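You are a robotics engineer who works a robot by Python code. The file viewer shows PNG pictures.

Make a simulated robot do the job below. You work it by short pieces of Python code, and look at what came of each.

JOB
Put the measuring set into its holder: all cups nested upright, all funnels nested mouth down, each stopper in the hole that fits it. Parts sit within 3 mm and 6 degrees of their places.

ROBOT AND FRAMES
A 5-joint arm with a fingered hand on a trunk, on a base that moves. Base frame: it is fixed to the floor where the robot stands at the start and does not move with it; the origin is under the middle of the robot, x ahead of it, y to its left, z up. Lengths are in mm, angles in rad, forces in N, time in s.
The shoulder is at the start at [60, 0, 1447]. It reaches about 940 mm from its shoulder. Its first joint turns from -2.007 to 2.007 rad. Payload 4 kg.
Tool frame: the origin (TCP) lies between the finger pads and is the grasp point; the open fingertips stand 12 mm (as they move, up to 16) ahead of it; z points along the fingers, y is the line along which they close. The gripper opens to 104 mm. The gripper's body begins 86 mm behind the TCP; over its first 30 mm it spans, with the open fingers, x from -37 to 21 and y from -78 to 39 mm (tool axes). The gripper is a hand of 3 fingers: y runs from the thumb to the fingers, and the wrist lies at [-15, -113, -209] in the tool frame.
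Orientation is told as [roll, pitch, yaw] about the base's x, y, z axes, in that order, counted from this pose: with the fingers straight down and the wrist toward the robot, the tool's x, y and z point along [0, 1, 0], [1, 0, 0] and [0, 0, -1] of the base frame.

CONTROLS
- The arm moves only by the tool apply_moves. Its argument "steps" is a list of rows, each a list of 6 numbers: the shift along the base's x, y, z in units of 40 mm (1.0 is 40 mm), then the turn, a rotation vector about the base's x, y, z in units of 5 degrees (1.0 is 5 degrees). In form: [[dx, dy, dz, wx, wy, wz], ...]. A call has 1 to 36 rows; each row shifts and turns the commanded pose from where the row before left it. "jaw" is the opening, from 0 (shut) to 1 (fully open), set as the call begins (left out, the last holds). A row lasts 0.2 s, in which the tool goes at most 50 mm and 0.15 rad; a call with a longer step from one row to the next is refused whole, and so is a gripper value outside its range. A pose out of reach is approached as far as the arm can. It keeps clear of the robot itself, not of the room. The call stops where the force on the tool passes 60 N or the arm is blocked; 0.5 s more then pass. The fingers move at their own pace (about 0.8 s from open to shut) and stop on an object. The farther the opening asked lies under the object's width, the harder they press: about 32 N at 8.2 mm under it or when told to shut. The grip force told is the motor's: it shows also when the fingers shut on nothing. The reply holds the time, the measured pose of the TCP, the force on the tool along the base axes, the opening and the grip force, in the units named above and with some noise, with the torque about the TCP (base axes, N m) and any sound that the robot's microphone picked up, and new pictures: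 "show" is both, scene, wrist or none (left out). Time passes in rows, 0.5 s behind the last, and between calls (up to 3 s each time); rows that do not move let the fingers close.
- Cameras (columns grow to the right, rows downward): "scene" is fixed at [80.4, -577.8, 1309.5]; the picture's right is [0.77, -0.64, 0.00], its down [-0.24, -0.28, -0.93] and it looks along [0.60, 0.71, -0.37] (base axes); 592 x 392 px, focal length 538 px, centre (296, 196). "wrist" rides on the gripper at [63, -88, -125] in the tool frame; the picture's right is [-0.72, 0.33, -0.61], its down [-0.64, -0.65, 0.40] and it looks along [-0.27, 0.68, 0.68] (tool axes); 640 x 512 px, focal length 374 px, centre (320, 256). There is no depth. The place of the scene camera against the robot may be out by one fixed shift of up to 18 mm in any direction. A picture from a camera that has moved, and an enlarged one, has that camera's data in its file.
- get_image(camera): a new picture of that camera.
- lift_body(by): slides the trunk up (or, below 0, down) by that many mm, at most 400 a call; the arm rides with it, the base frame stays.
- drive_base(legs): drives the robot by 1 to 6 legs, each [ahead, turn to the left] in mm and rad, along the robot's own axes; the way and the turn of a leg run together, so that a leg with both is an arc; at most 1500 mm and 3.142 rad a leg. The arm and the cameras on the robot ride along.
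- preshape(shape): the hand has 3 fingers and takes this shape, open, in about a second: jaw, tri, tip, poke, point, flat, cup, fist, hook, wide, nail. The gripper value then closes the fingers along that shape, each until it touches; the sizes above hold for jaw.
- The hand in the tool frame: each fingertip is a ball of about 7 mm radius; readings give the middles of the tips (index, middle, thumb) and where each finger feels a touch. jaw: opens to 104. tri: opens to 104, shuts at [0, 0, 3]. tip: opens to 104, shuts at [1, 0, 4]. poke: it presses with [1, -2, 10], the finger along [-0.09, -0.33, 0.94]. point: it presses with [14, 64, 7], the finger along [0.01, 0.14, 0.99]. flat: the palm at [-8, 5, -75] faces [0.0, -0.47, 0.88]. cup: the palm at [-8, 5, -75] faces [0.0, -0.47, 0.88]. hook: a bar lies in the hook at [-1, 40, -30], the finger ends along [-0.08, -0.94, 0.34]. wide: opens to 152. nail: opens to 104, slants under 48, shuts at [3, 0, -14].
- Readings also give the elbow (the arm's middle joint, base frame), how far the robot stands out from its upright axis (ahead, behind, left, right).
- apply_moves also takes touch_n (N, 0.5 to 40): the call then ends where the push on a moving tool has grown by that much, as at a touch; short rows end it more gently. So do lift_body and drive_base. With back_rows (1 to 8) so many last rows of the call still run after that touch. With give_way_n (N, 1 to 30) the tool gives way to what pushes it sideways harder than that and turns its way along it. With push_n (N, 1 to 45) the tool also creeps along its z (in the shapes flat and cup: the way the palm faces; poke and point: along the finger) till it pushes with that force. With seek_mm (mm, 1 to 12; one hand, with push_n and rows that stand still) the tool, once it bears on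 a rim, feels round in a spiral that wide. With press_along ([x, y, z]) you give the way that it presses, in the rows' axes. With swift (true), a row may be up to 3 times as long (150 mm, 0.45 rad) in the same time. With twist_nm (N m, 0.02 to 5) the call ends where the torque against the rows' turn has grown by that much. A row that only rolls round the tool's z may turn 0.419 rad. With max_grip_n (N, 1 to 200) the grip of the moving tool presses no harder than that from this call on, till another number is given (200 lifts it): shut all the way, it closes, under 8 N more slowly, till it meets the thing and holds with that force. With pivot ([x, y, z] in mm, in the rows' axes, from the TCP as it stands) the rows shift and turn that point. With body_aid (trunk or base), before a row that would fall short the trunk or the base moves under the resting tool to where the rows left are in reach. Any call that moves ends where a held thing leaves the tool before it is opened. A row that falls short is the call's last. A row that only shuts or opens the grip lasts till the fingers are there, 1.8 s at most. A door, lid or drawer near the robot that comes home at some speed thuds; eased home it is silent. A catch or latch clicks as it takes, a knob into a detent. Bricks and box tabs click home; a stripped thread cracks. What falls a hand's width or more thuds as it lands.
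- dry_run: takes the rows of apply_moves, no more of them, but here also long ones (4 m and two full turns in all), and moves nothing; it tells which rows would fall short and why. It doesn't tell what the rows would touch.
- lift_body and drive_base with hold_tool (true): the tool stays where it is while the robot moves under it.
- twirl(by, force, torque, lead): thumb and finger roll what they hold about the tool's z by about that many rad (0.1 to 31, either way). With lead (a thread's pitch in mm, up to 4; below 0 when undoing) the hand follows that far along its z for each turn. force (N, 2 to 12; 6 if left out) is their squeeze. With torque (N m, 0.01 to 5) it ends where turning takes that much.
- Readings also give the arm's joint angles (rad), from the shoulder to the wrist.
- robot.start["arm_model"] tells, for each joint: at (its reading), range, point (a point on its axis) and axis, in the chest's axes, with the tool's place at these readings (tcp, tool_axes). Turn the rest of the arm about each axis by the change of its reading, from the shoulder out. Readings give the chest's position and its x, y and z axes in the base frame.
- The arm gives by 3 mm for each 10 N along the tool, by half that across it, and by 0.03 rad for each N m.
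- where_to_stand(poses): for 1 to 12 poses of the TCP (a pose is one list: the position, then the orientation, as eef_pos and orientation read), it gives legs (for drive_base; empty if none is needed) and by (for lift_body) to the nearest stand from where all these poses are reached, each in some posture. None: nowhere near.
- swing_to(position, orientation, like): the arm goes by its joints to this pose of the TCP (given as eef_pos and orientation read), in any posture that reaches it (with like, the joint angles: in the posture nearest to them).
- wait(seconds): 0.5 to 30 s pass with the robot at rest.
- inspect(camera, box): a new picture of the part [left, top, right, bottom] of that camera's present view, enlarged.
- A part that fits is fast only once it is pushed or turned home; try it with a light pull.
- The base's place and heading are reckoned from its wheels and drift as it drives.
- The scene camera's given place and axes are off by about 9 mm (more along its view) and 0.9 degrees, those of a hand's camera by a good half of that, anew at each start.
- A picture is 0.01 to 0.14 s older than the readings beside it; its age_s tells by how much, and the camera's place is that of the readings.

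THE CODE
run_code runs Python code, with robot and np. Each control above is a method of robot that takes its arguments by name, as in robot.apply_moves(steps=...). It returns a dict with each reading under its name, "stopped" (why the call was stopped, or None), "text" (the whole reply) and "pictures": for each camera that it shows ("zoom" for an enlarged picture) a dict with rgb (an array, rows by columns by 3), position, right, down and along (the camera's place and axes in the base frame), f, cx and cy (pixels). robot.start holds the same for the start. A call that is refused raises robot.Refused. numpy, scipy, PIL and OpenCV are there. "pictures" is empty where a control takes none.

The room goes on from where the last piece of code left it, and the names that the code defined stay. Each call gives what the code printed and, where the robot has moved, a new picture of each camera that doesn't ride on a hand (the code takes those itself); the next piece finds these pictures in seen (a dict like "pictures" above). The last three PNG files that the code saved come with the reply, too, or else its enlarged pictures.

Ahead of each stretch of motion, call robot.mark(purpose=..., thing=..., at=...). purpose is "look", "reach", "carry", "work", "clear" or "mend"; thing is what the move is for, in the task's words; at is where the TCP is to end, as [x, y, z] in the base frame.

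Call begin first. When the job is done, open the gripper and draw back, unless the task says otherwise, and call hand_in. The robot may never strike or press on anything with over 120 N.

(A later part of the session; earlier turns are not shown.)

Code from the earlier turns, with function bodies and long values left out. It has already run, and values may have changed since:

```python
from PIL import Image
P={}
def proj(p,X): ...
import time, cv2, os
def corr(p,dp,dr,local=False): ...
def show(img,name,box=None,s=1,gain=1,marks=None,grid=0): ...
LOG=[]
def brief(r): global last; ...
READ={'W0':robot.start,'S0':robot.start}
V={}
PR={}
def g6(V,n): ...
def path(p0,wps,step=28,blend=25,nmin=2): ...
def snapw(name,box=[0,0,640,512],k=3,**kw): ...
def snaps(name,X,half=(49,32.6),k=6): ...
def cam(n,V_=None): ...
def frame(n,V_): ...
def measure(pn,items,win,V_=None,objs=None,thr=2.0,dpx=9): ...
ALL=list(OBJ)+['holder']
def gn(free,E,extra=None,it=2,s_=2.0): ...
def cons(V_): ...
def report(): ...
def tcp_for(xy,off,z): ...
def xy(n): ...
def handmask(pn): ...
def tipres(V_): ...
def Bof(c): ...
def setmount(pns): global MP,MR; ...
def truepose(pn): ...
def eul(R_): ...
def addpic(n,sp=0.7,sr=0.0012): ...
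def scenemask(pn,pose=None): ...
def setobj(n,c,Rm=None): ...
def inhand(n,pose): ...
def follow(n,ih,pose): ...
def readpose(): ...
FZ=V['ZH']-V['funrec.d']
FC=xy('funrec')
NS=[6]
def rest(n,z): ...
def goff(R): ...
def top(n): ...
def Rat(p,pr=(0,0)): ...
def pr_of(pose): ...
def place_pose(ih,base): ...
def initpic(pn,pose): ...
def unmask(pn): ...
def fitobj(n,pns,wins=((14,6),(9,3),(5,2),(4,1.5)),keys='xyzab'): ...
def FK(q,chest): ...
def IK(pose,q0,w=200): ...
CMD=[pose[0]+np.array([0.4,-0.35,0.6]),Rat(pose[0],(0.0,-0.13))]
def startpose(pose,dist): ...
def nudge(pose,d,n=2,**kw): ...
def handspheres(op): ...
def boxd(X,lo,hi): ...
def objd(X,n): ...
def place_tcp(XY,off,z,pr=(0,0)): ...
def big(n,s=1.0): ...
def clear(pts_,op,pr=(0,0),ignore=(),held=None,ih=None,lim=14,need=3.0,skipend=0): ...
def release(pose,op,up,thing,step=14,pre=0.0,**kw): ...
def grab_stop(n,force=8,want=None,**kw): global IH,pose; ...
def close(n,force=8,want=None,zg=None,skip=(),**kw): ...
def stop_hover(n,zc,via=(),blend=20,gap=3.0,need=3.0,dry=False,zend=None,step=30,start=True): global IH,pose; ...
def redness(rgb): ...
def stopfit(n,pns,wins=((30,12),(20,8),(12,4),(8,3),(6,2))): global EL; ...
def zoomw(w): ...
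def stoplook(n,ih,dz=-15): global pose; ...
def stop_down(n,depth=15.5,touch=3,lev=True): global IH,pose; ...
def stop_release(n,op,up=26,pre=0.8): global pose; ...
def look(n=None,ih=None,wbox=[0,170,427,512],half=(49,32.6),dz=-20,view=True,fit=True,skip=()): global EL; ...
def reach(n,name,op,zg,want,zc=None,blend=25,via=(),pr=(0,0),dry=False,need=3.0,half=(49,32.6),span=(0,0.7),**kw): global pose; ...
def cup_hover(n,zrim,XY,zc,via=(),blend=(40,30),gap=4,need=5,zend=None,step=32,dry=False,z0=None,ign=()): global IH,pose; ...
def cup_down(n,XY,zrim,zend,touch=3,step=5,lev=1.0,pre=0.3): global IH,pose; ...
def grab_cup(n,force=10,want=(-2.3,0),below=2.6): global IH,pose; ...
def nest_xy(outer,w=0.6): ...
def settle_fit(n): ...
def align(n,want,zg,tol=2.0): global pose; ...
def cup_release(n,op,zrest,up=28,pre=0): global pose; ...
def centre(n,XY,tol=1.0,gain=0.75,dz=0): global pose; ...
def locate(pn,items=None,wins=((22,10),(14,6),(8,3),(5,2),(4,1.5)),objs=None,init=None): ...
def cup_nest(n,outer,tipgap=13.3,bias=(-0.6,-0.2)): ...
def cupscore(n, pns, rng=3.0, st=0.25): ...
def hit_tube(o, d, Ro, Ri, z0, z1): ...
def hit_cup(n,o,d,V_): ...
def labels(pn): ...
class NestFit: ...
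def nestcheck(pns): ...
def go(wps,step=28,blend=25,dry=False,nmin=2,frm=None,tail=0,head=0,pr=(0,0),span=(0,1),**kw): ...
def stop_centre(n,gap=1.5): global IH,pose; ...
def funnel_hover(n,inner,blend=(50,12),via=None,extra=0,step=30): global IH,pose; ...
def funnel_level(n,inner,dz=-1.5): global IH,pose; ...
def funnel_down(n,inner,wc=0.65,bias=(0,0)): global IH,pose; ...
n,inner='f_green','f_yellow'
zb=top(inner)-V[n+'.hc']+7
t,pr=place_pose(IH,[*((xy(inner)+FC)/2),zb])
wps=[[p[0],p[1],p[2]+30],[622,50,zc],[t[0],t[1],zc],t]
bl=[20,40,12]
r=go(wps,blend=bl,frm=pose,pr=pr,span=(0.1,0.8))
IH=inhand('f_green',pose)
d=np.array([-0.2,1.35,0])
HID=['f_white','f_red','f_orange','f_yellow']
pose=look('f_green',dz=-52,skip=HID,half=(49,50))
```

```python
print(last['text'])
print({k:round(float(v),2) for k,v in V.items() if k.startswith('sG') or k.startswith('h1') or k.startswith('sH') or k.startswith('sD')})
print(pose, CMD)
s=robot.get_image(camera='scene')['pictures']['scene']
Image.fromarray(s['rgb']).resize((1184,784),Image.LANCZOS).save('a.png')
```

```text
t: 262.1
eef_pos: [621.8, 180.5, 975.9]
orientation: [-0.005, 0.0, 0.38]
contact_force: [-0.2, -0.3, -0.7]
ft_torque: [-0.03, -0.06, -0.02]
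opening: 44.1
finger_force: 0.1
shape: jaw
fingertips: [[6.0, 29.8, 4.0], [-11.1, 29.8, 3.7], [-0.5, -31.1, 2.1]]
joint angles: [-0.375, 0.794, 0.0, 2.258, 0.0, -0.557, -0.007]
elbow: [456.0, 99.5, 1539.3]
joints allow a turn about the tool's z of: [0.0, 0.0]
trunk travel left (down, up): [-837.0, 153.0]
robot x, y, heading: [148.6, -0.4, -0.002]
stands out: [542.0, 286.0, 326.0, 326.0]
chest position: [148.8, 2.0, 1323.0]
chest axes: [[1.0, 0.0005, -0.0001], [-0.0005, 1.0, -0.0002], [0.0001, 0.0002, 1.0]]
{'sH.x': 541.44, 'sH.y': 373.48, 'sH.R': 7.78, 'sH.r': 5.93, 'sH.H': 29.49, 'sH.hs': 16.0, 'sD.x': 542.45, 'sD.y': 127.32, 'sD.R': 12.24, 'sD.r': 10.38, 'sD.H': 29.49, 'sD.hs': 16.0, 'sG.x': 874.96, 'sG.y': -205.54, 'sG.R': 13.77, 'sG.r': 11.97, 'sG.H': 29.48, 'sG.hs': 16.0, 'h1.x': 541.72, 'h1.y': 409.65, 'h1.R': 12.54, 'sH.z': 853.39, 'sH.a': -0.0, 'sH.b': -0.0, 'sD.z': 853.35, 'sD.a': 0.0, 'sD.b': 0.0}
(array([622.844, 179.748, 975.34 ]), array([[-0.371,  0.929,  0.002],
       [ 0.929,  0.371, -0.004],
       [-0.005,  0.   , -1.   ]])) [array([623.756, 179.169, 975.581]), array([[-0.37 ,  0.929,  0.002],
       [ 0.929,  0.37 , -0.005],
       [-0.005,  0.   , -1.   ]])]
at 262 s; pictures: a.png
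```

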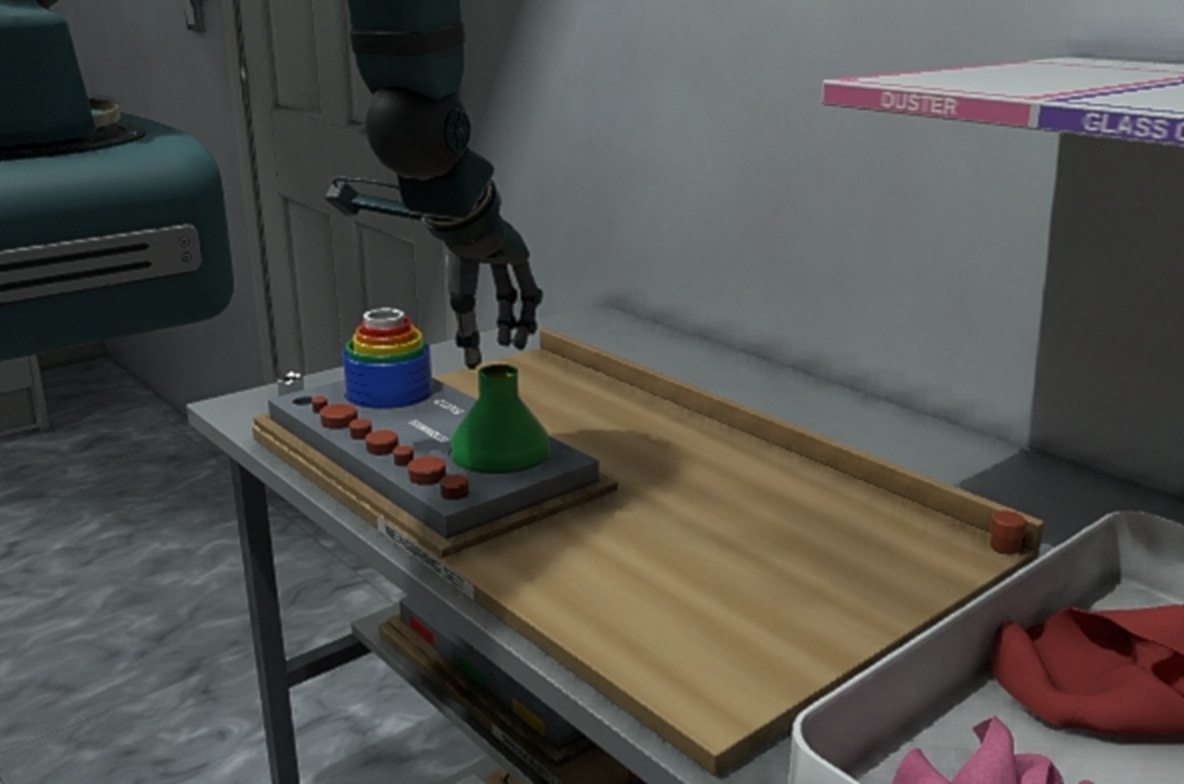

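```python
for l in LOG:
    if l.get('finger_force',0)>5 and l['opening']<38: print(l['t'],l['opening'],l['finger_force'],l['fingertips'])
q=snaps('T1',pose[0]+[0,0,5],half=(32,24));q2=snaps('T2',np.r_[xy('sG'),858],half=(32,24))
sc=lambda q:corr(q,g6(V,'sc')[:3],g6(V,'sc')[3:])
def up(q,k=2.2,g=1.6): return np.clip(cv2.resize(q['rgb'],None,fx=k,fy=k,interpolation=cv2.INTER_CUBIC)*g,0,255).astype(np.uint8)
print(type(q), q['rgb'].shape if q is not None else None)
a=up(q);b=up(q2)
c=cam('T1')
for t in last['fingertips']:
    X=pose[0]+pose[1]@np.array(t);u=proj(c,X)*2.2;rr=7*c['f']/((X-c['position'])@c['along'])*2.2
    cv2.circle(a,(int(u[0]),int(u[1])),int(rr),(0,255,0),1)
Image.fromarray(np.hstack([a,b[:len(a)]])).save('a.png')
```

```text
14.3 0.6 5.4 [[6.6, 6.1, 3.7], [-11.2, 7.5, 3.5], [0.2, -7.1, 3.6]]
15.4 1.2 6.0 [[6.1, 4.6, 2.6], [-11.9, 7.4, 3.5], [-0.4, -7.4, 2.7]]
37.5 15.2 5.6 [[6.6, 13.4, 4.1], [-10.9, 15.8, 4.4], [-0.4, -16.2, 2.9]]
39.4 15.2 5.8 [[6.6, 13.4, 4.1], [-11.2, 15.6, 4.4], [-0.4, -16.2, 2.9]]
40.1 15.7 6.0 [[5.6, 11.6, 3.3], [-12.3, 14.6, 4.2], [-0.4, -16.2, 2.9]]
49.9 14.1 5.9 [[7.1, 11.3, 4.5], [-10.8, 14.2, 3.9], [0.0, -16.9, 3.0]]
52.2 14.8 6.2 [[6.2, 10.2, 2.9], [-10.8, 15.3, 3.5], [0.0, -16.9, 3.0]]
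60.7 24.3 6.7 [[5.9, 16.5, 4.8], [-10.9, 19.1, 4.4], [-0.5, -21.4, 3.5]]
63.1 22.6 8.2 [[5.9, 15.8, 3.9], [-10.9, 19.1, 4.4], [-0.5, -21.4, 3.5]]
71.5 11.3 5.7 [[6.1, 8.0, 4.0], [-10.8, 13.5, 3.7], [-0.2, -15.0, 3.1]]
73.8 11.2 7.2 [[6.1, 8.0, 4.0], [-10.8, 13.5, 3.7], [-0.2, -15.0, 3.1]]
80.8 30.0 5.5 [[5.3, 20.6, 4.7], [-10.6, 22.5, 4.2], [0.6, -24.5, 2.2]]
85.5 29.3 5.2 [[5.3, 20.6, 4.7], [-10.6, 22.5, 4.2], [0.6, -24.5, 2.2]]
87.2 29.6 5.3 [[6.1, 20.1, 3.8], [-10.6, 22.5, 4.2], [0.6, -24.5, 2.2]]
99.9 6.3 8.1 [[4.7, 3.5, 3.0], [-10.7, 9.4, 5.3], [0.2, -14.1, 2.4]]
101.0 6.5 7.9 [[4.7, 3.5, 3.0], [-10.7, 9.4, 5.3], [0.2, -14.1, 2.4]]
102.7 6.5 7.7 [[4.7, 3.5, 3.0], [-10.7, 9.4, 5.3], [0.2, -14.1, 2.4]]
197.7 31.6 10.2 [[5.8, 22.6, 3.9], [-10.9, 22.9, 3.5], [-0.3, -25.1, 2.4]]
200.2 31.5 9.8 [[5.8, 22.6, 3.9], [-10.9, 22.9, 3.5], [-0.3, -25.1, 2.4]]
203.9 31.5 10.0 [[5.8, 22.6, 3.9], [-10.9, 22.9, 3.5], [-0.3, -25.1, 2.4]]
204.4 31.5 9.8 [[5.8, 22.6, 3.9], [-10.9, 22.9, 3.5], [-0.3, -25.1, 2.4]]
213.8 26.7 8.1 [[6.6, 18.2, 3.6], [-10.9, 20.5, 3.7], [0.7, -21.9, 3.3]]
217.6 26.3 7.9 [[6.6, 18.2, 3.6], [-10.9, 20.5, 3.7], [0.9, -21.1, 2.8]]
219.0 25.6 8.5 [[6.6, 18.2, 3.6], [-10.2, 20.2, 3.9], [0.7, -22.2, 3.0]]
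220.8 26.2 8.1 [[6.6, 18.2, 3.6], [-11.5, 21.3, 3.3], [1.6, -21.8, 2.7]]
230.5 17.2 8.1 [[5.9, 14.6, 4.4], [-11.3, 16.1, 4.0], [0.1, -17.1, 2.7]]
231.3 17.2 8.0 [[5.9, 14.6, 4.4], [-11.3, 16.1, 4.0], [0.1, -17.1, 2.7]]
233.5 17.2 7.5 [[5.9, 14.6, 4.4], [-11.3, 16.1, 4.0], [0.6, -16.7, 2.8]]
241.0 20.8 6.5 [[5.5, 14.8, 3.7], [-11.7, 18.4, 3.9], [0.0, -21.3, 2.6]]
244.8 20.2 9.6 [[5.9, 12.7, 2.7], [-11.7, 18.4, 3.9], [0.1, -20.0, 2.8]]
245.5 20.1 10.8 [[6.6, 12.5, 2.9], [-10.9, 17.6, 3.7], [0.1, -20.0, 2.8]]
247.4 20.1 10.3 [[6.6, 12.5, 2.9], [-10.9, 17.6, 3.7], [0.1, -20.0, 2.8]]
257.2 28.8 7.2 [[6.1, 18.7, 3.3], [-11.1, 21.4, 4.0], [0.4, -24.9, 3.5]]
259.2 28.5 6.9 [[6.1, 18.7, 3.3], [-11.1, 21.4, 4.0], [0.4, -24.9, 3.5]]
259.9 28.5 7.0 [[6.1, 18.7, 3.3], [-11.1, 21.4, 4.0], [0.4, -24.9, 3.5]]
<class 'dict'> (392, 592, 3)
at 262 s; pictures: none, as the robot has not moved
```

View /workdir/runs/start0/a.png

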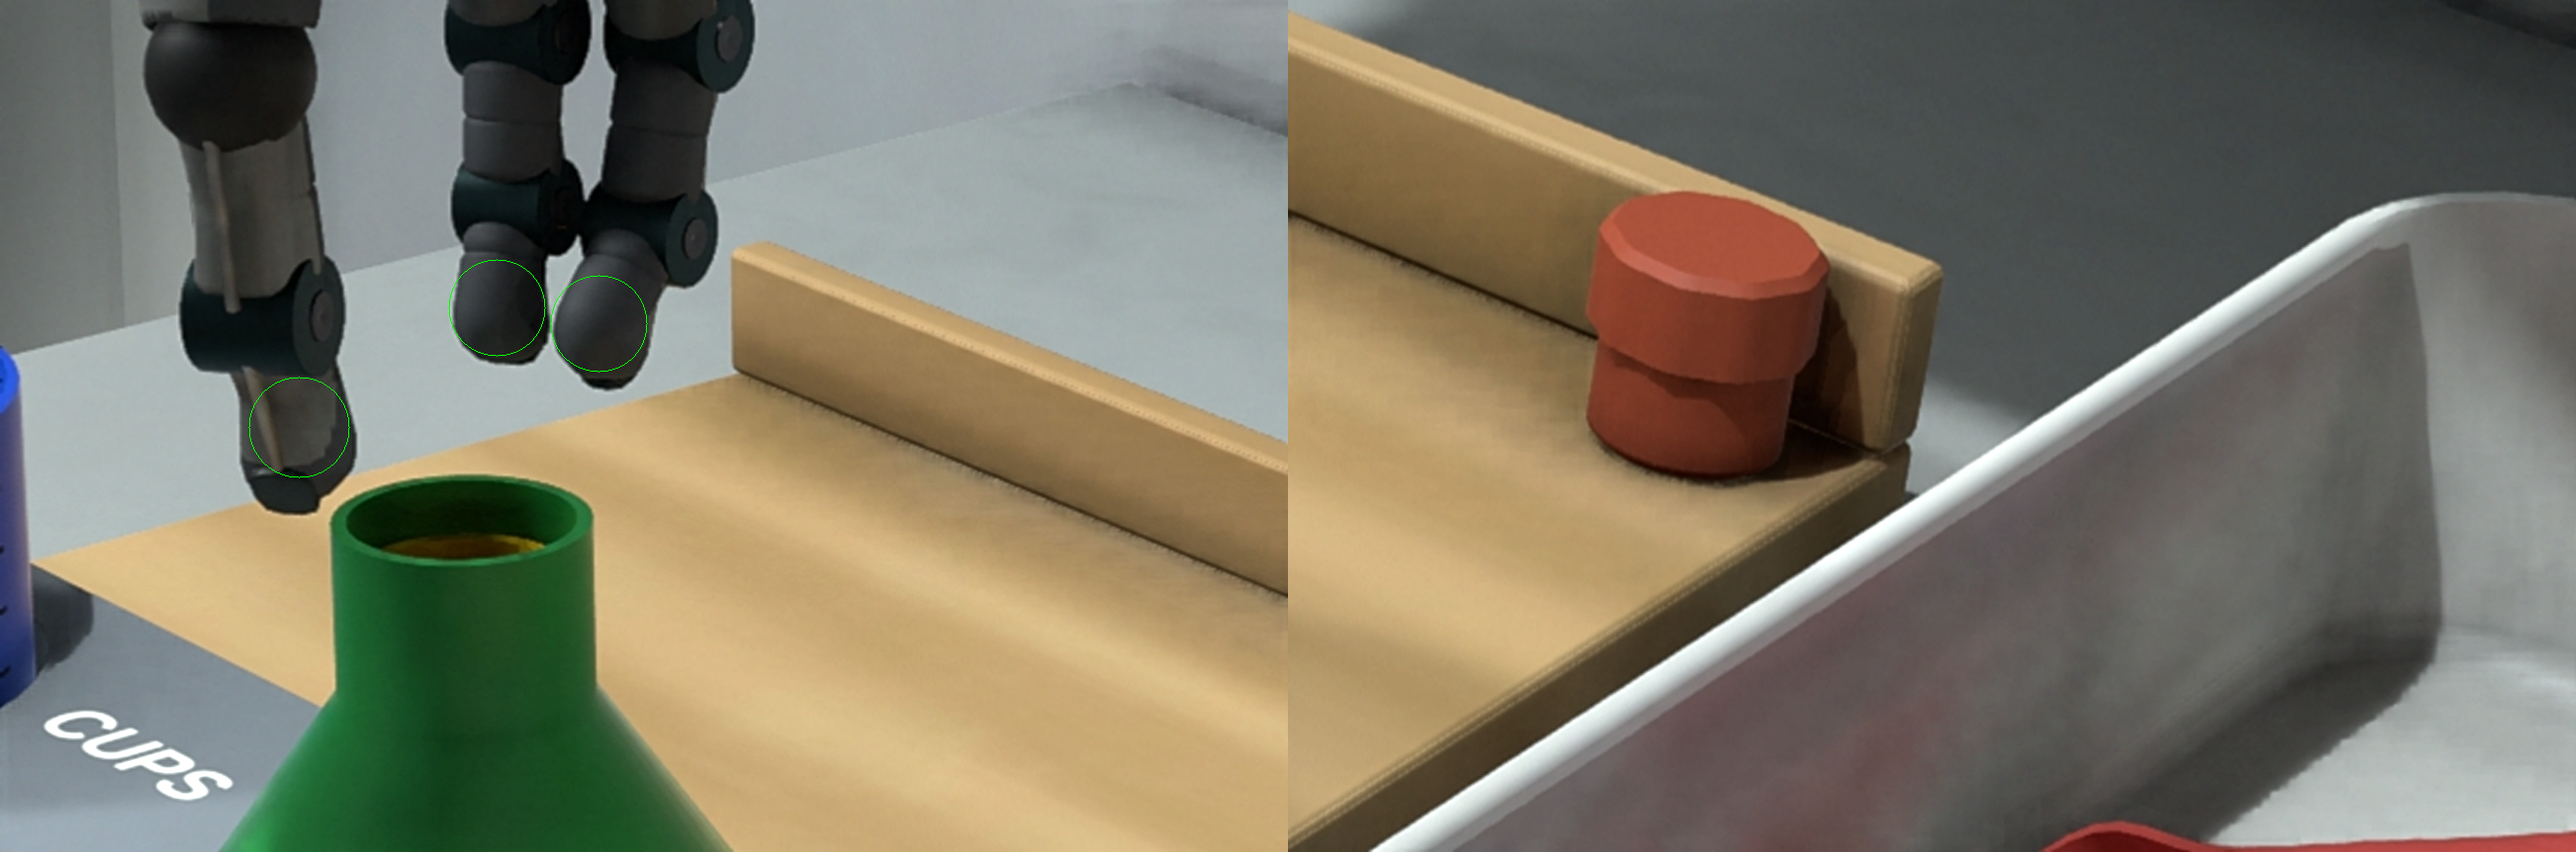

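```python
c=cam('T1');mk=[]
for t in last['fingertips']:
    X=pose[0]+pose[1]@np.array(t);u=proj(c,X);mk.append((u[0],u[1],7*c['f']/((X-c['position'])@c['along'])))
show(P['T1']['rgb'],'a',box=[130,20,480,280],s=3,gain=1.8,marks=mk)
u=proj(cam('T2'),np.r_[xy('sG'),858]).astype(int)
show(P['T2']['rgb'],'b',box=[u[0]-150,u[1]-110,u[0]+150,u[1]+110],s=3,gain=1.8)
```

```text
at 262 s; pictures: a.png, b.png
```

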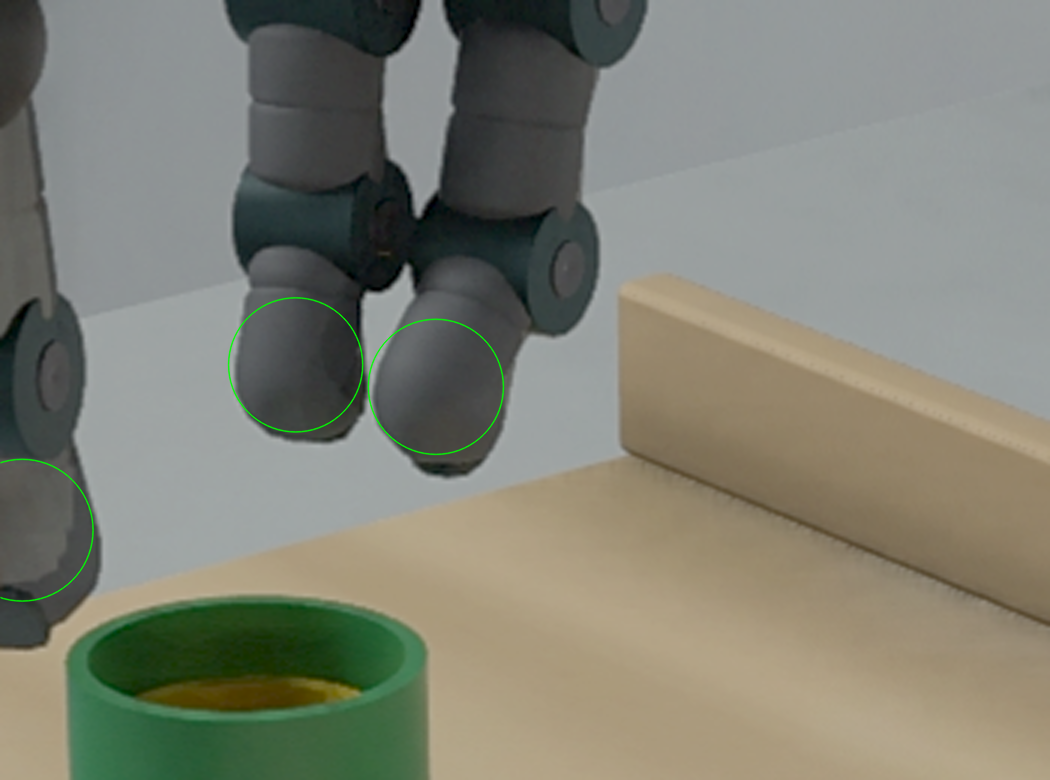

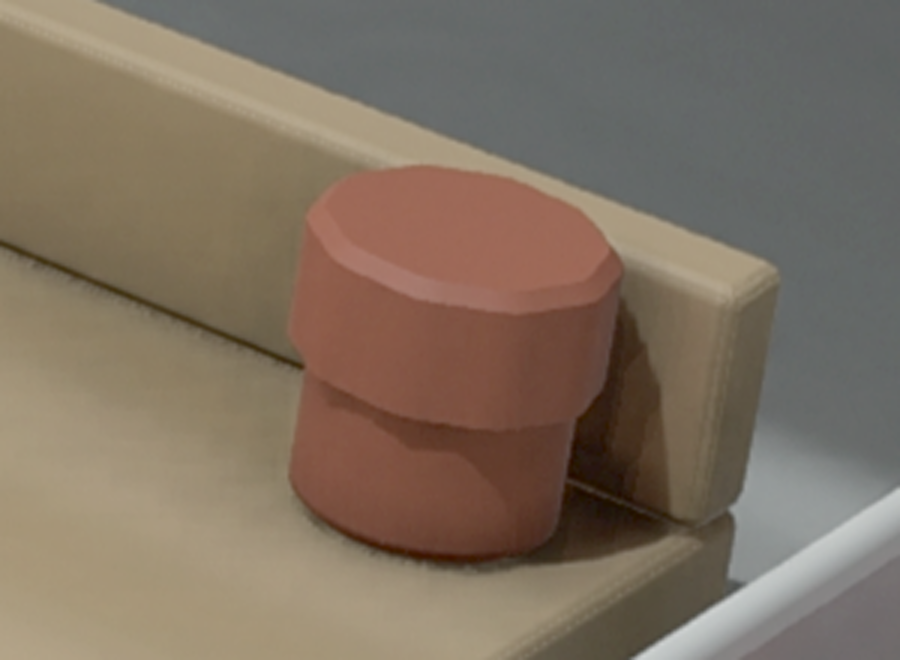

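```python
print(ALL)
c=cam('T2');u0=proj(c,np.r_[xy('sG'),858]).astype(int);bx=[u0[0]-110,u0[1]-90,u0[0]+130,u0[1]+90];S_=4
im=show(P['T2']['rgb'],None,box=bx,s=S_,gain=1.8)
def pl(im,c,X,bx,S_,col=(0,255,0),closed=False):
    u=np.array([proj(c,np.array(x,float)) for x in X]);u=((u-bx[:2])*S_*16-8).astype(np.int32);cv2.polylines(im,[u],closed,col,1,cv2.LINE_AA,4)
zt=863.3
for X in ([[890,-150,zt],[890,-225,zt],[898,-225,zt],[898,-150,zt]],[[890,-150,839.3],[890,-225,839.3],[890,-225,zt]],[[890,-225,839.3],[898,-225,839.3],[898,-225,zt]]): pl(im,c,X,bx,S_)
aa=np.linspace(0,2*np.pi,60);ring=lambda r,z,C:np.c_[C[0]+r*np.cos(aa),C[1]+r*np.sin(aa),0*aa+z]
for r_,z in((12.4,869.3),(13.9,867.8),(13.9,855.3),(12,840.8)): pl(im,c,ring(r_,z,xy('sG')),bx,S_,(0,255,255))
Image.fromarray(im).save('a.png')
PG=(np.radians(-20),0.0)
print(Rat(np.array([875,-205,869.]),PG).round(3))
```

```text
['c_blue', 'c_green', 'c_yellow', 'c_orange', 'c_red', 'c_white', 'f_white', 'f_red', 'f_orange', 'f_yellow', 'f_green', 'sH', 'sC', 'sB', 'sD', 'sG', 'sA', 'sE', 'sF', 'holder']
[[ 0.316  0.891  0.324]
 [ 0.949 -0.297 -0.108]
 [ 0.     0.342 -0.94 ]]
at 262 s; pictures: a.png
```

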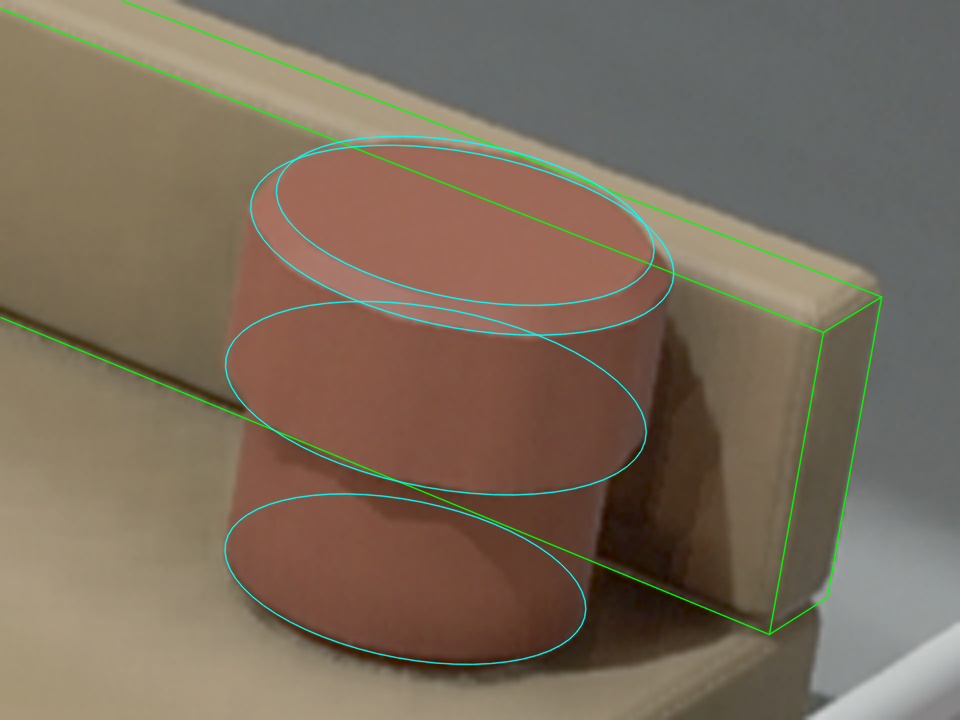

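```python
def railplot(im,c,bx,S_,x0,zt,ye,th=8,y0=-120):
    for X in ([[x0,y0,zt],[x0,ye,zt],[x0+th,ye,zt],[x0+th,y0,zt]],[[x0,y0,839.3],[x0,ye,839.3],[x0,ye,zt]],[[x0,ye,839.3],[x0+th,ye,839.3],[x0+th,ye,zt]],[[x0,ye,839.3],[x0-60,ye,839.3]]): pl(im,c,X,bx,S_)
bx=[u0[0]-170,u0[1]-110,u0[0]+130,u0[1]+110];S_=3.5
im=show(P['T2']['rgb'],None,box=bx,s=S_,gain=1.8);railplot(im,c,bx,S_,890.7,864.3,-224.0);Image.fromarray(im).save('a.png')
# which earlier wrist pictures saw that corner?
for k,p in P.items():
    if p['cam']=='wrist' and f'{k}_0' in V:
        cc=cam(k);X=np.r_[xy('sG'),860];d=(X-cc['position'])@cc['along']
        if d>0:
            u=proj(cc,X);H_,W_=p['rgb'].shape[:2]
            if 0<u[0]<W_ and 0<u[1]<H_: print(k,cc['position'].round(0),u.round(0),round(d))
```

```text
Traceback (most recent call last):
  File "code121", line 8, in <module>
    if p['cam']=='wrist' and f'{k}_0' in V:
       ~^^^^^^^
KeyError: 'cam'
at 262 s; pictures: a.png
```

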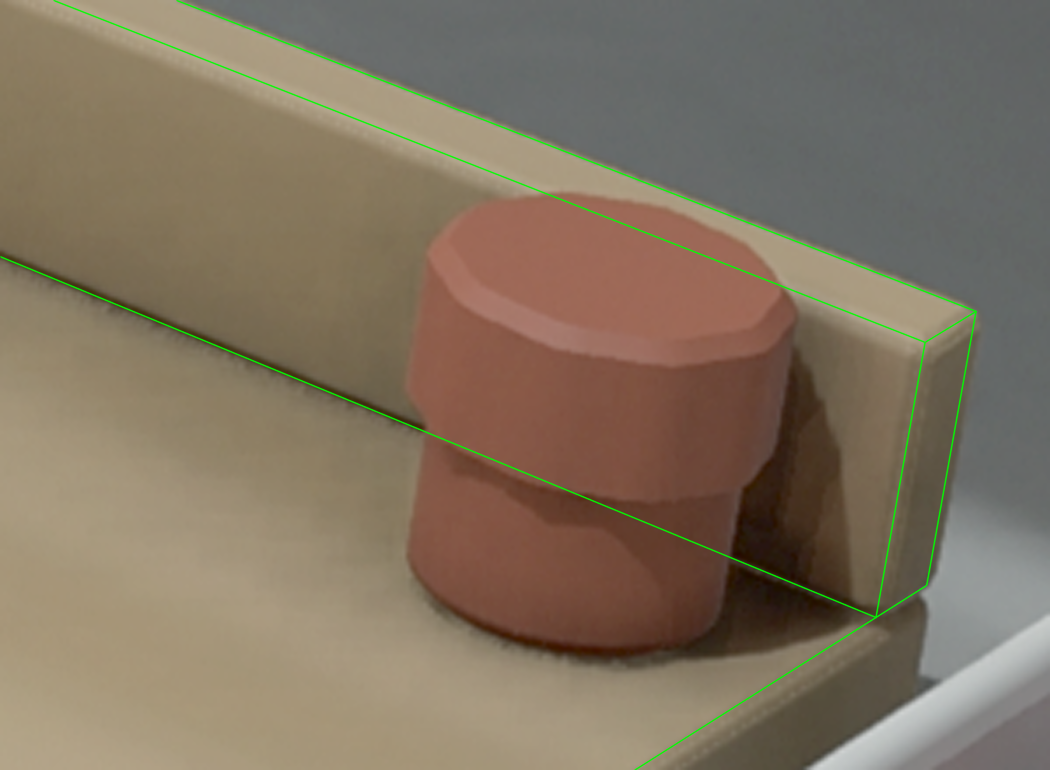

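```python
rest('f_green',FZ)
PG=(np.radians(-23),0.0)
def gtarget(z=868.3,lat=-4.7,al=-1.8):
    p=np.r_[xy('sG'),z]
    for _ in range(4):
        R_=Rat(p,PG);u=R_[:,1].copy();u[2]=0;u/=np.linalg.norm(u);p=np.r_[xy('sG'),z]+al*u-lat*R_[:,0]
    return p,R_,u
G,RG,UG=gtarget();pre=G-7*RG[:,2]
wps=[pose[0]+0.22*(pre-pose[0])*[1,1,0.2],pre-55*RG[:,2],pre]
pts_=path(pose[0],wps,30,[60,45]);print(G.round(1),pre.round(1));print(pts_.round(0))
clear(np.vstack([pose[0],pts_[:8]]),44,(0,0),need=3);clear(pts_[3:],38,PG,need=1)
go(wps,frm=pose,blend=[60,45],step=30,pr=PG,span=(0.1,0.8),dry=True)
for nm,t in (('idx',(6,17.5,3.8)),('mid',(-11,19.7,3.8)),('th',(0,-21,2.8))):
    X=G+RG@np.array(t);print(nm,X.round(1),'rho',np.hypot(*(X[:2]-xy('sG'))).round(1))
```

```text
[ 874.7 -200.5  868.3] [ 872.1 -199.7  874.7]
[[ 628.  172.  975.]
 [ 639.  155.  974.]
 [ 655.  131.  973.]
 [ 670.  107.  971.]
 [ 686.   82.  968.]
 [ 701.   58.  965.]
 [ 716.   33.  961.]
 [ 731.    8.  957.]
 [ 746.  -16.  953.]
 [ 760.  -41.  949.]
 [ 775.  -66.  945.]
 [ 790.  -91.  941.]
 [ 805. -115.  938.]
 [ 820. -140.  934.]
 [ 835. -164.  929.]
 [ 850. -185.  916.]
 [ 862. -196.  897.]
 [ 869. -199.  882.]
 [ 872. -200.  875.]]
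clear {'f_green': (13.0, 12, [633.0, 164.0, 974.0])}
clear {'sG': (4.9, 12, [872.0, -200.0, 875.0]), 'rail': (9.7, 6, [872.0, -200.0, 875.0])}
every row is in reach
fingertips at the last pose, as now bent (base frame): [[901.0, -203.0, 883.0], [896.0, -219.0, 883.0], [846.0, -191.0, 860.0]]
idx [ 893.3 -200.3  871.6] rho 19.1
mid [ 889.9 -217.1  872.5] rho 18.9
th [ 857.4 -194.9  857.5] rho 20.6
at 262 s; pictures: scene
```

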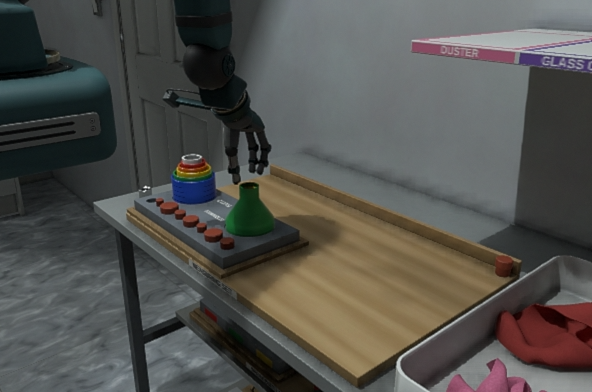

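```python
robot.mark(purpose='reach',thing='24 mm stopper',at=G.round(0).tolist())
r=go(wps,frm=pose,blend=[60,45],step=30,pr=PG,span=(0.1,0.8),jaw=39/104)
print(r['fingertips'],r['elbow'])
NS[0]+=1;w,s_=f'W{NS[0]}',f'S{NS[0]}h'
snapw(w,[0,170,427,512]);snaps(s_,np.array(last['eef_pos'])+[0,0,-8],(49,32.6))
show(P[w]['rgb'],'a',s=0.8,gain=1.4);show(P[s_]['rgb'],'b',s=1.8,gain=1.6)
```

```text
t 266.2 pos [872.6, -199.6, 877.9] ori [-0.003, -0.402, -0.313] F [0.0, 0.0, -0.4] open 39.6 grip 0.0 stopped None
  rows 19 err [0.5 0.1 3.2] rot err [-2.8  0.3  1.7] chest z 1323.1 
[[6.0, 26.8, 3.5], [-10.8, 27.5, 4.1], [0.2, -28.5, 3.1]] [532.8, -104.1, 1340.1]
at 266 s; pictures: scene, a.png, b.png
```

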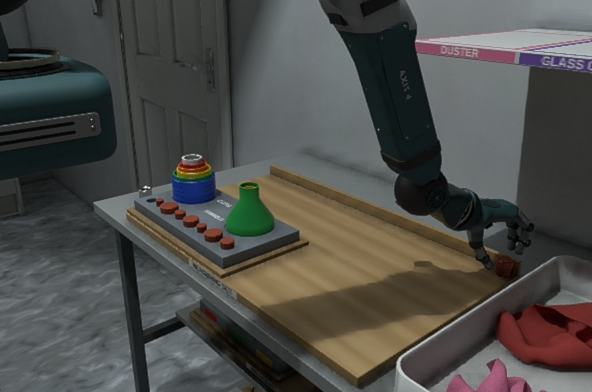

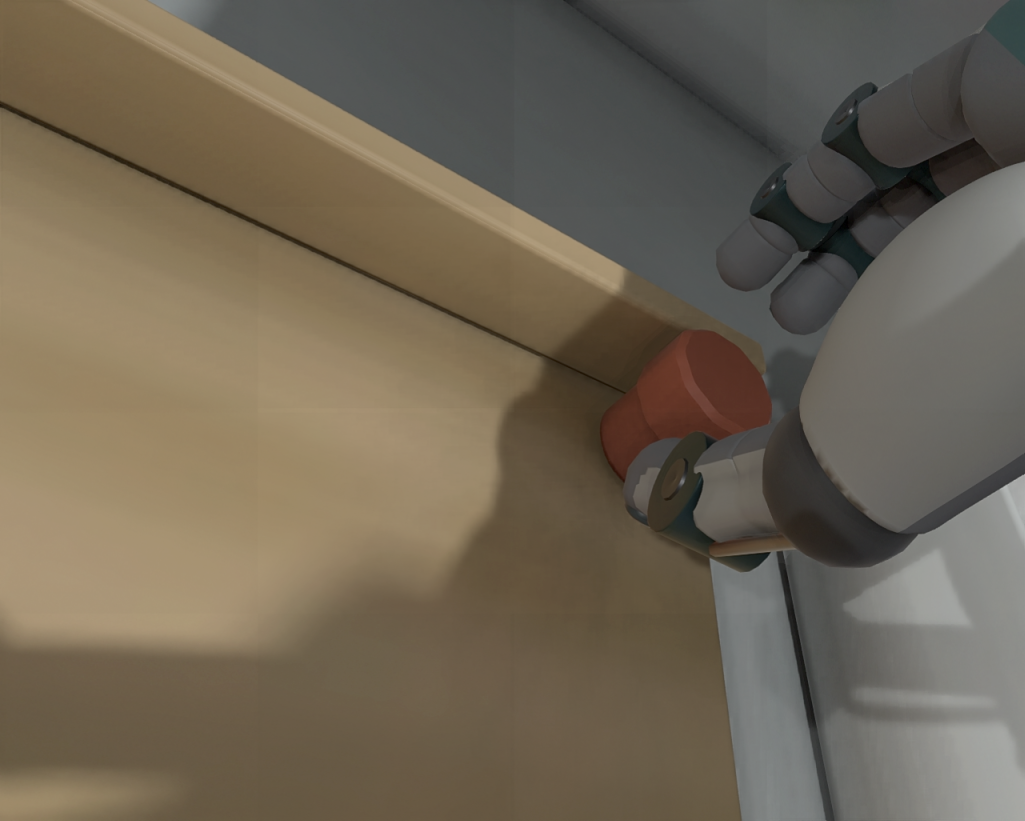

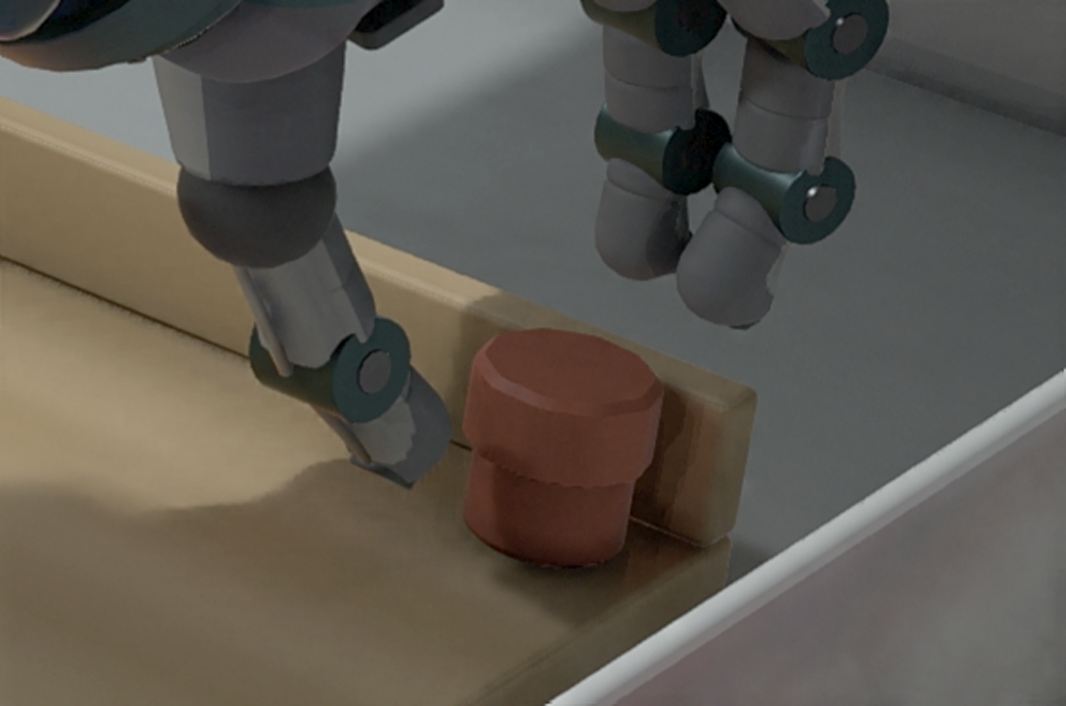

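```python
ps,E_=locate(w,['sG'])
def ov2(ps,w,s_,C=None,ax=None):
    outs=[]
    for pn,hw,S_ in ((w,230,1.5),(s_,150,2.3)):
        c=cam(pn);u0=proj(c,ps[0]+[0,0,-8]).astype(int);bx=[max(0,u0[0]-hw),max(0,u0[1]-hw),u0[0]+hw,u0[1]+hw];mk=[]
        for t in READ[pn]['fingertips']:
            X=ps[0]+ps[1]@np.array(t);u=proj(c,X);mk.append((u[0],u[1],7*c['f']/np.linalg.norm(X-c['position'])))
        im=show(P[pn]['rgb'],None,box=bx,s=S_,gain=1.8,marks=mk);railplot(im,c,bx,S_,890.2,864.3,-225,10)
        cc,Rm=frame('sG',V)
        for r_,z in ((12.4,30),(13.9,28.5),(13.9,16),(12,1.5)): pl(im,c,cc+ring(r_,z,(0,0))@Rm.T,bx,S_,(0,255,255))
        outs.append(im)
    hh=min(map(len,outs));Image.fromarray(np.hstack([o[:hh] for o in outs])).save('a.png')
ov2(ps,w,s_)
```

```text
W102 med 0.51 n 36 pose [ 872.28 -199.35  876.72] [  -2.7 -401.7 -312.8] vs read [-0.3  0.2 -1.2]
at 266 s; pictures: a.png
```

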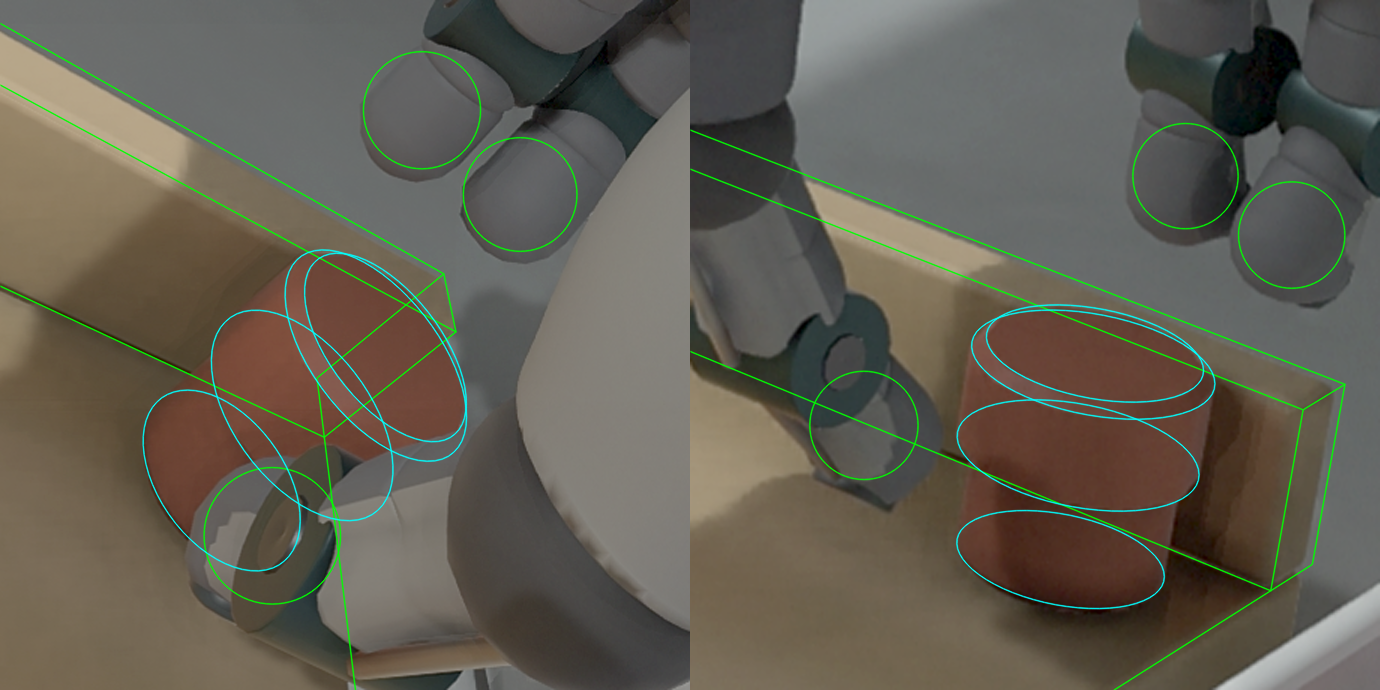

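```python
pose=ps;G,RG,UG=gtarget(z=868.7,al=-2.6);print(G)
robot.mark(purpose='reach',thing='24 mm stopper',at=G.round(0).tolist())
r=go([G],step=4,frm=pose,pr=PG,touch_n=2);print(r['fingertips'],r.get('touch'))
def glook(dz=-8,items=['sG']):
    global w,s_
    NS[0]+=1;w,s_=f'W{NS[0]}',f'S{NS[0]}h'
    snapw(w,[0,170,427,512]);snaps(s_,np.array(last['eef_pos'])+[0,0,dz],(49,32.6))
    ps,E_=locate(w,items);ov2(ps,w,s_);return ps
pose=glook();print('to go',(G-pose[0]).round(2))
```

```text
[ 873.952 -200.269  868.7  ]
t 267.0 pos [872.7, -200.1, 866.4] ori [-0.004, -0.404, -0.313] F [0.0, -0.7, -0.1] open 39.6 grip 0.0 stopped None
  rows 2 err [-1.3  0.2 -2.3] rot err [-4.3 -1.3  1.3] chest z 1323.1 
[[6.0, 26.8, 3.5], [-10.8, 27.5, 4.1], [0.2, -28.5, 3.1]] None
W103 med 0.72 n 25 pose [ 873.11 -200.44  865.82] [  -3.4 -403.5 -313.4] vs read [ 0.4 -0.3 -0.6]
to go [0.85 0.17 2.88]
at 267 s; pictures: scene, a.png
```

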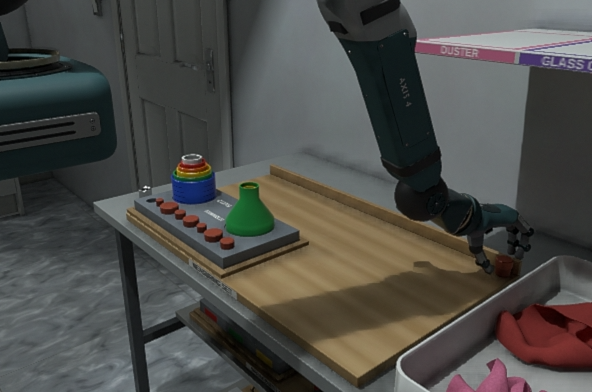

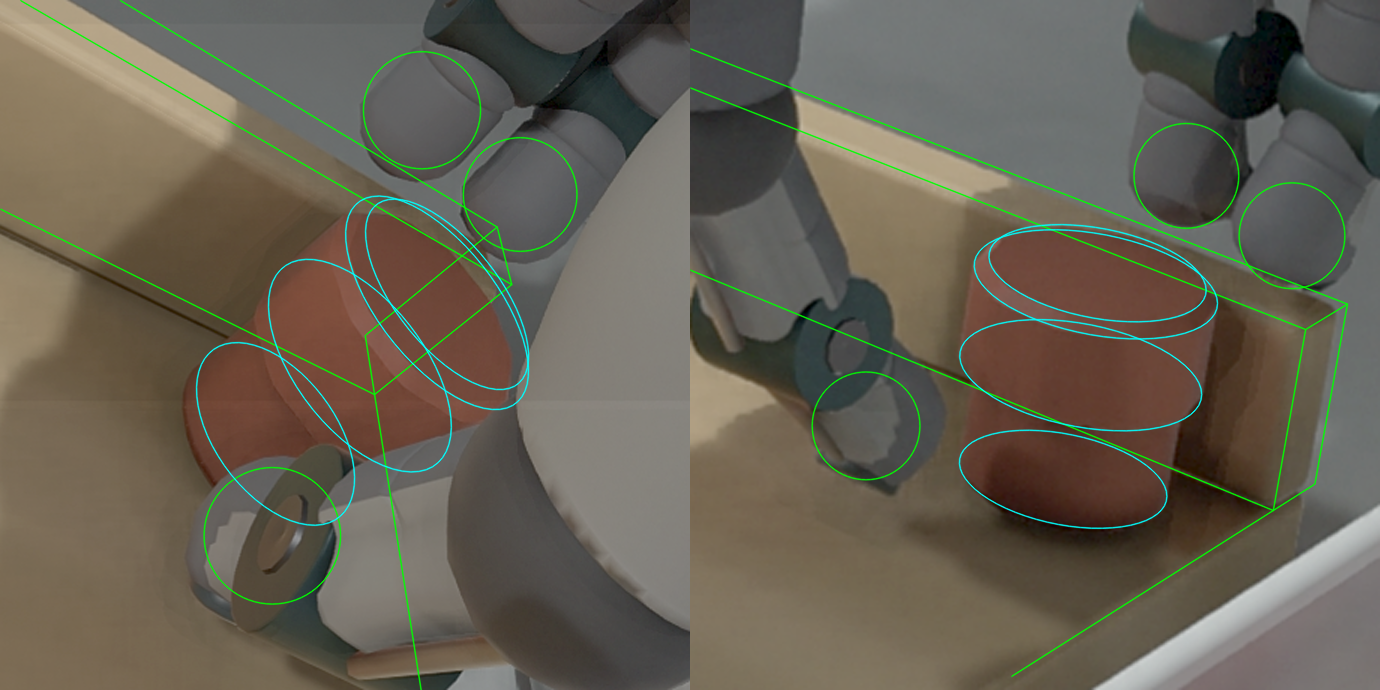

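```python
init=(pose[0]+[0.5,0,2.3],pose[1])
initpic(w,init);handmask(w)
for i in range(3): PR[f'{w}_{i}']=(V[f'{w}_{i}'],1.5)
for win,sg in ((14,6),(8,3),(5,2),(4,1.5)):
    E_=measure(w,['sG'],win);m,sd=gn([f'{w}_{i}' for i in range(6)],E_,None,2,sg)
pose=truepose(w);print(m,sum(len(e['t']) for e in E_),pose[0].round(2),(eul(pose[1])*1e3).round(1),'to go',(G-pose[0]).round(2));ov2(pose,w,s_)
r=robot.wait(seconds=0.5);print(r['eef_pos'],r['orientation'],r['contact_force'],r.get('touch'))
```

```text
0.5126992995328078 33 [ 873.36 -200.53  868.04] [  -3.3 -403.7 -313.6] to go [0.59 0.26 0.66]
[872.6, -200.0, 866.5] [-0.003, -0.404, -0.313] [-0.1, -0.3, -0.1] None
at 268 s; pictures: scene, a.png
```

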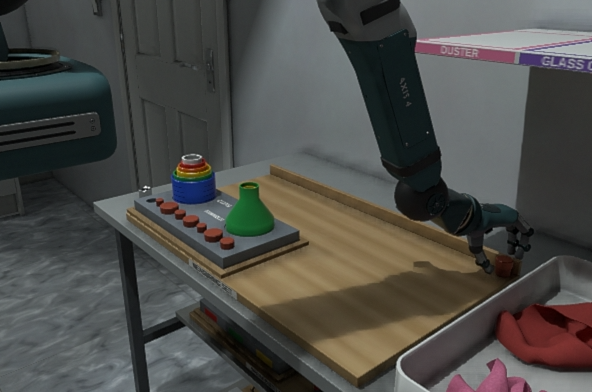

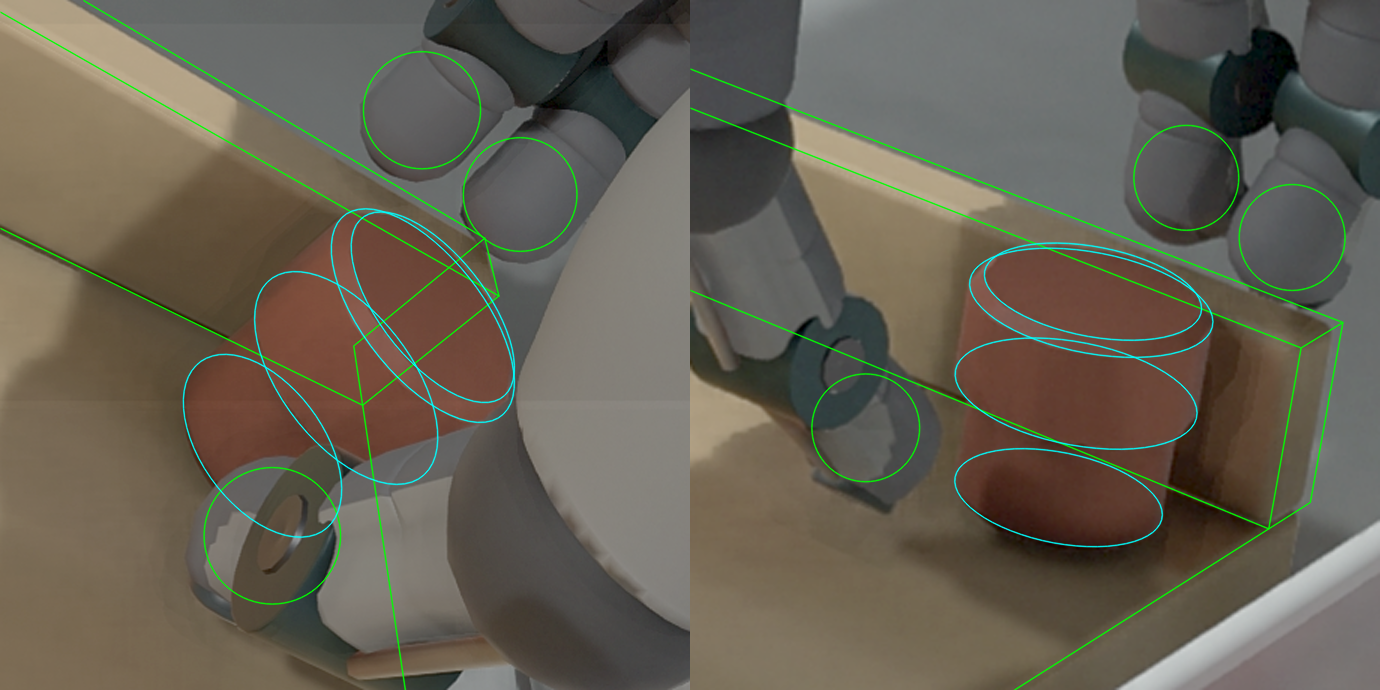

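```python
r=brief(robot.apply_moves(steps=[[0]*6],jaw=0,max_grip_n=6));print(r['fingertips'],r.get('touch'),r['ft_torque'],r.get('sound'))
def glook2(guess,dz=-8,items=['sG']):
    global w,s_
    NS[0]+=1;w,s_=f'W{NS[0]}',f'S{NS[0]}h'
    snapw(w,[0,170,427,512]);snaps(s_,guess[0]+[0,0,dz],(49,32.6));initpic(w,guess);handmask(w);ov2(guess,w,s_)
glook2(pose)
```

```text
t 268.8 pos [874.9, -200.2, 872.2] ori [-0.005, -0.41, -0.311] F [2.0, -0.9, 5.1] open 22.8 grip 2.9 stopped None
[[6.0, 17.6, 3.5], [-12.1, 17.8, 5.7], [-0.3, -21.6, 2.7]] [None, [-9.9, 15.7, 13.3], [-0.2, -15.1, 5.9]] [-0.06, -0.08, 0.06] None
at 269 s; pictures: scene, a.png
```

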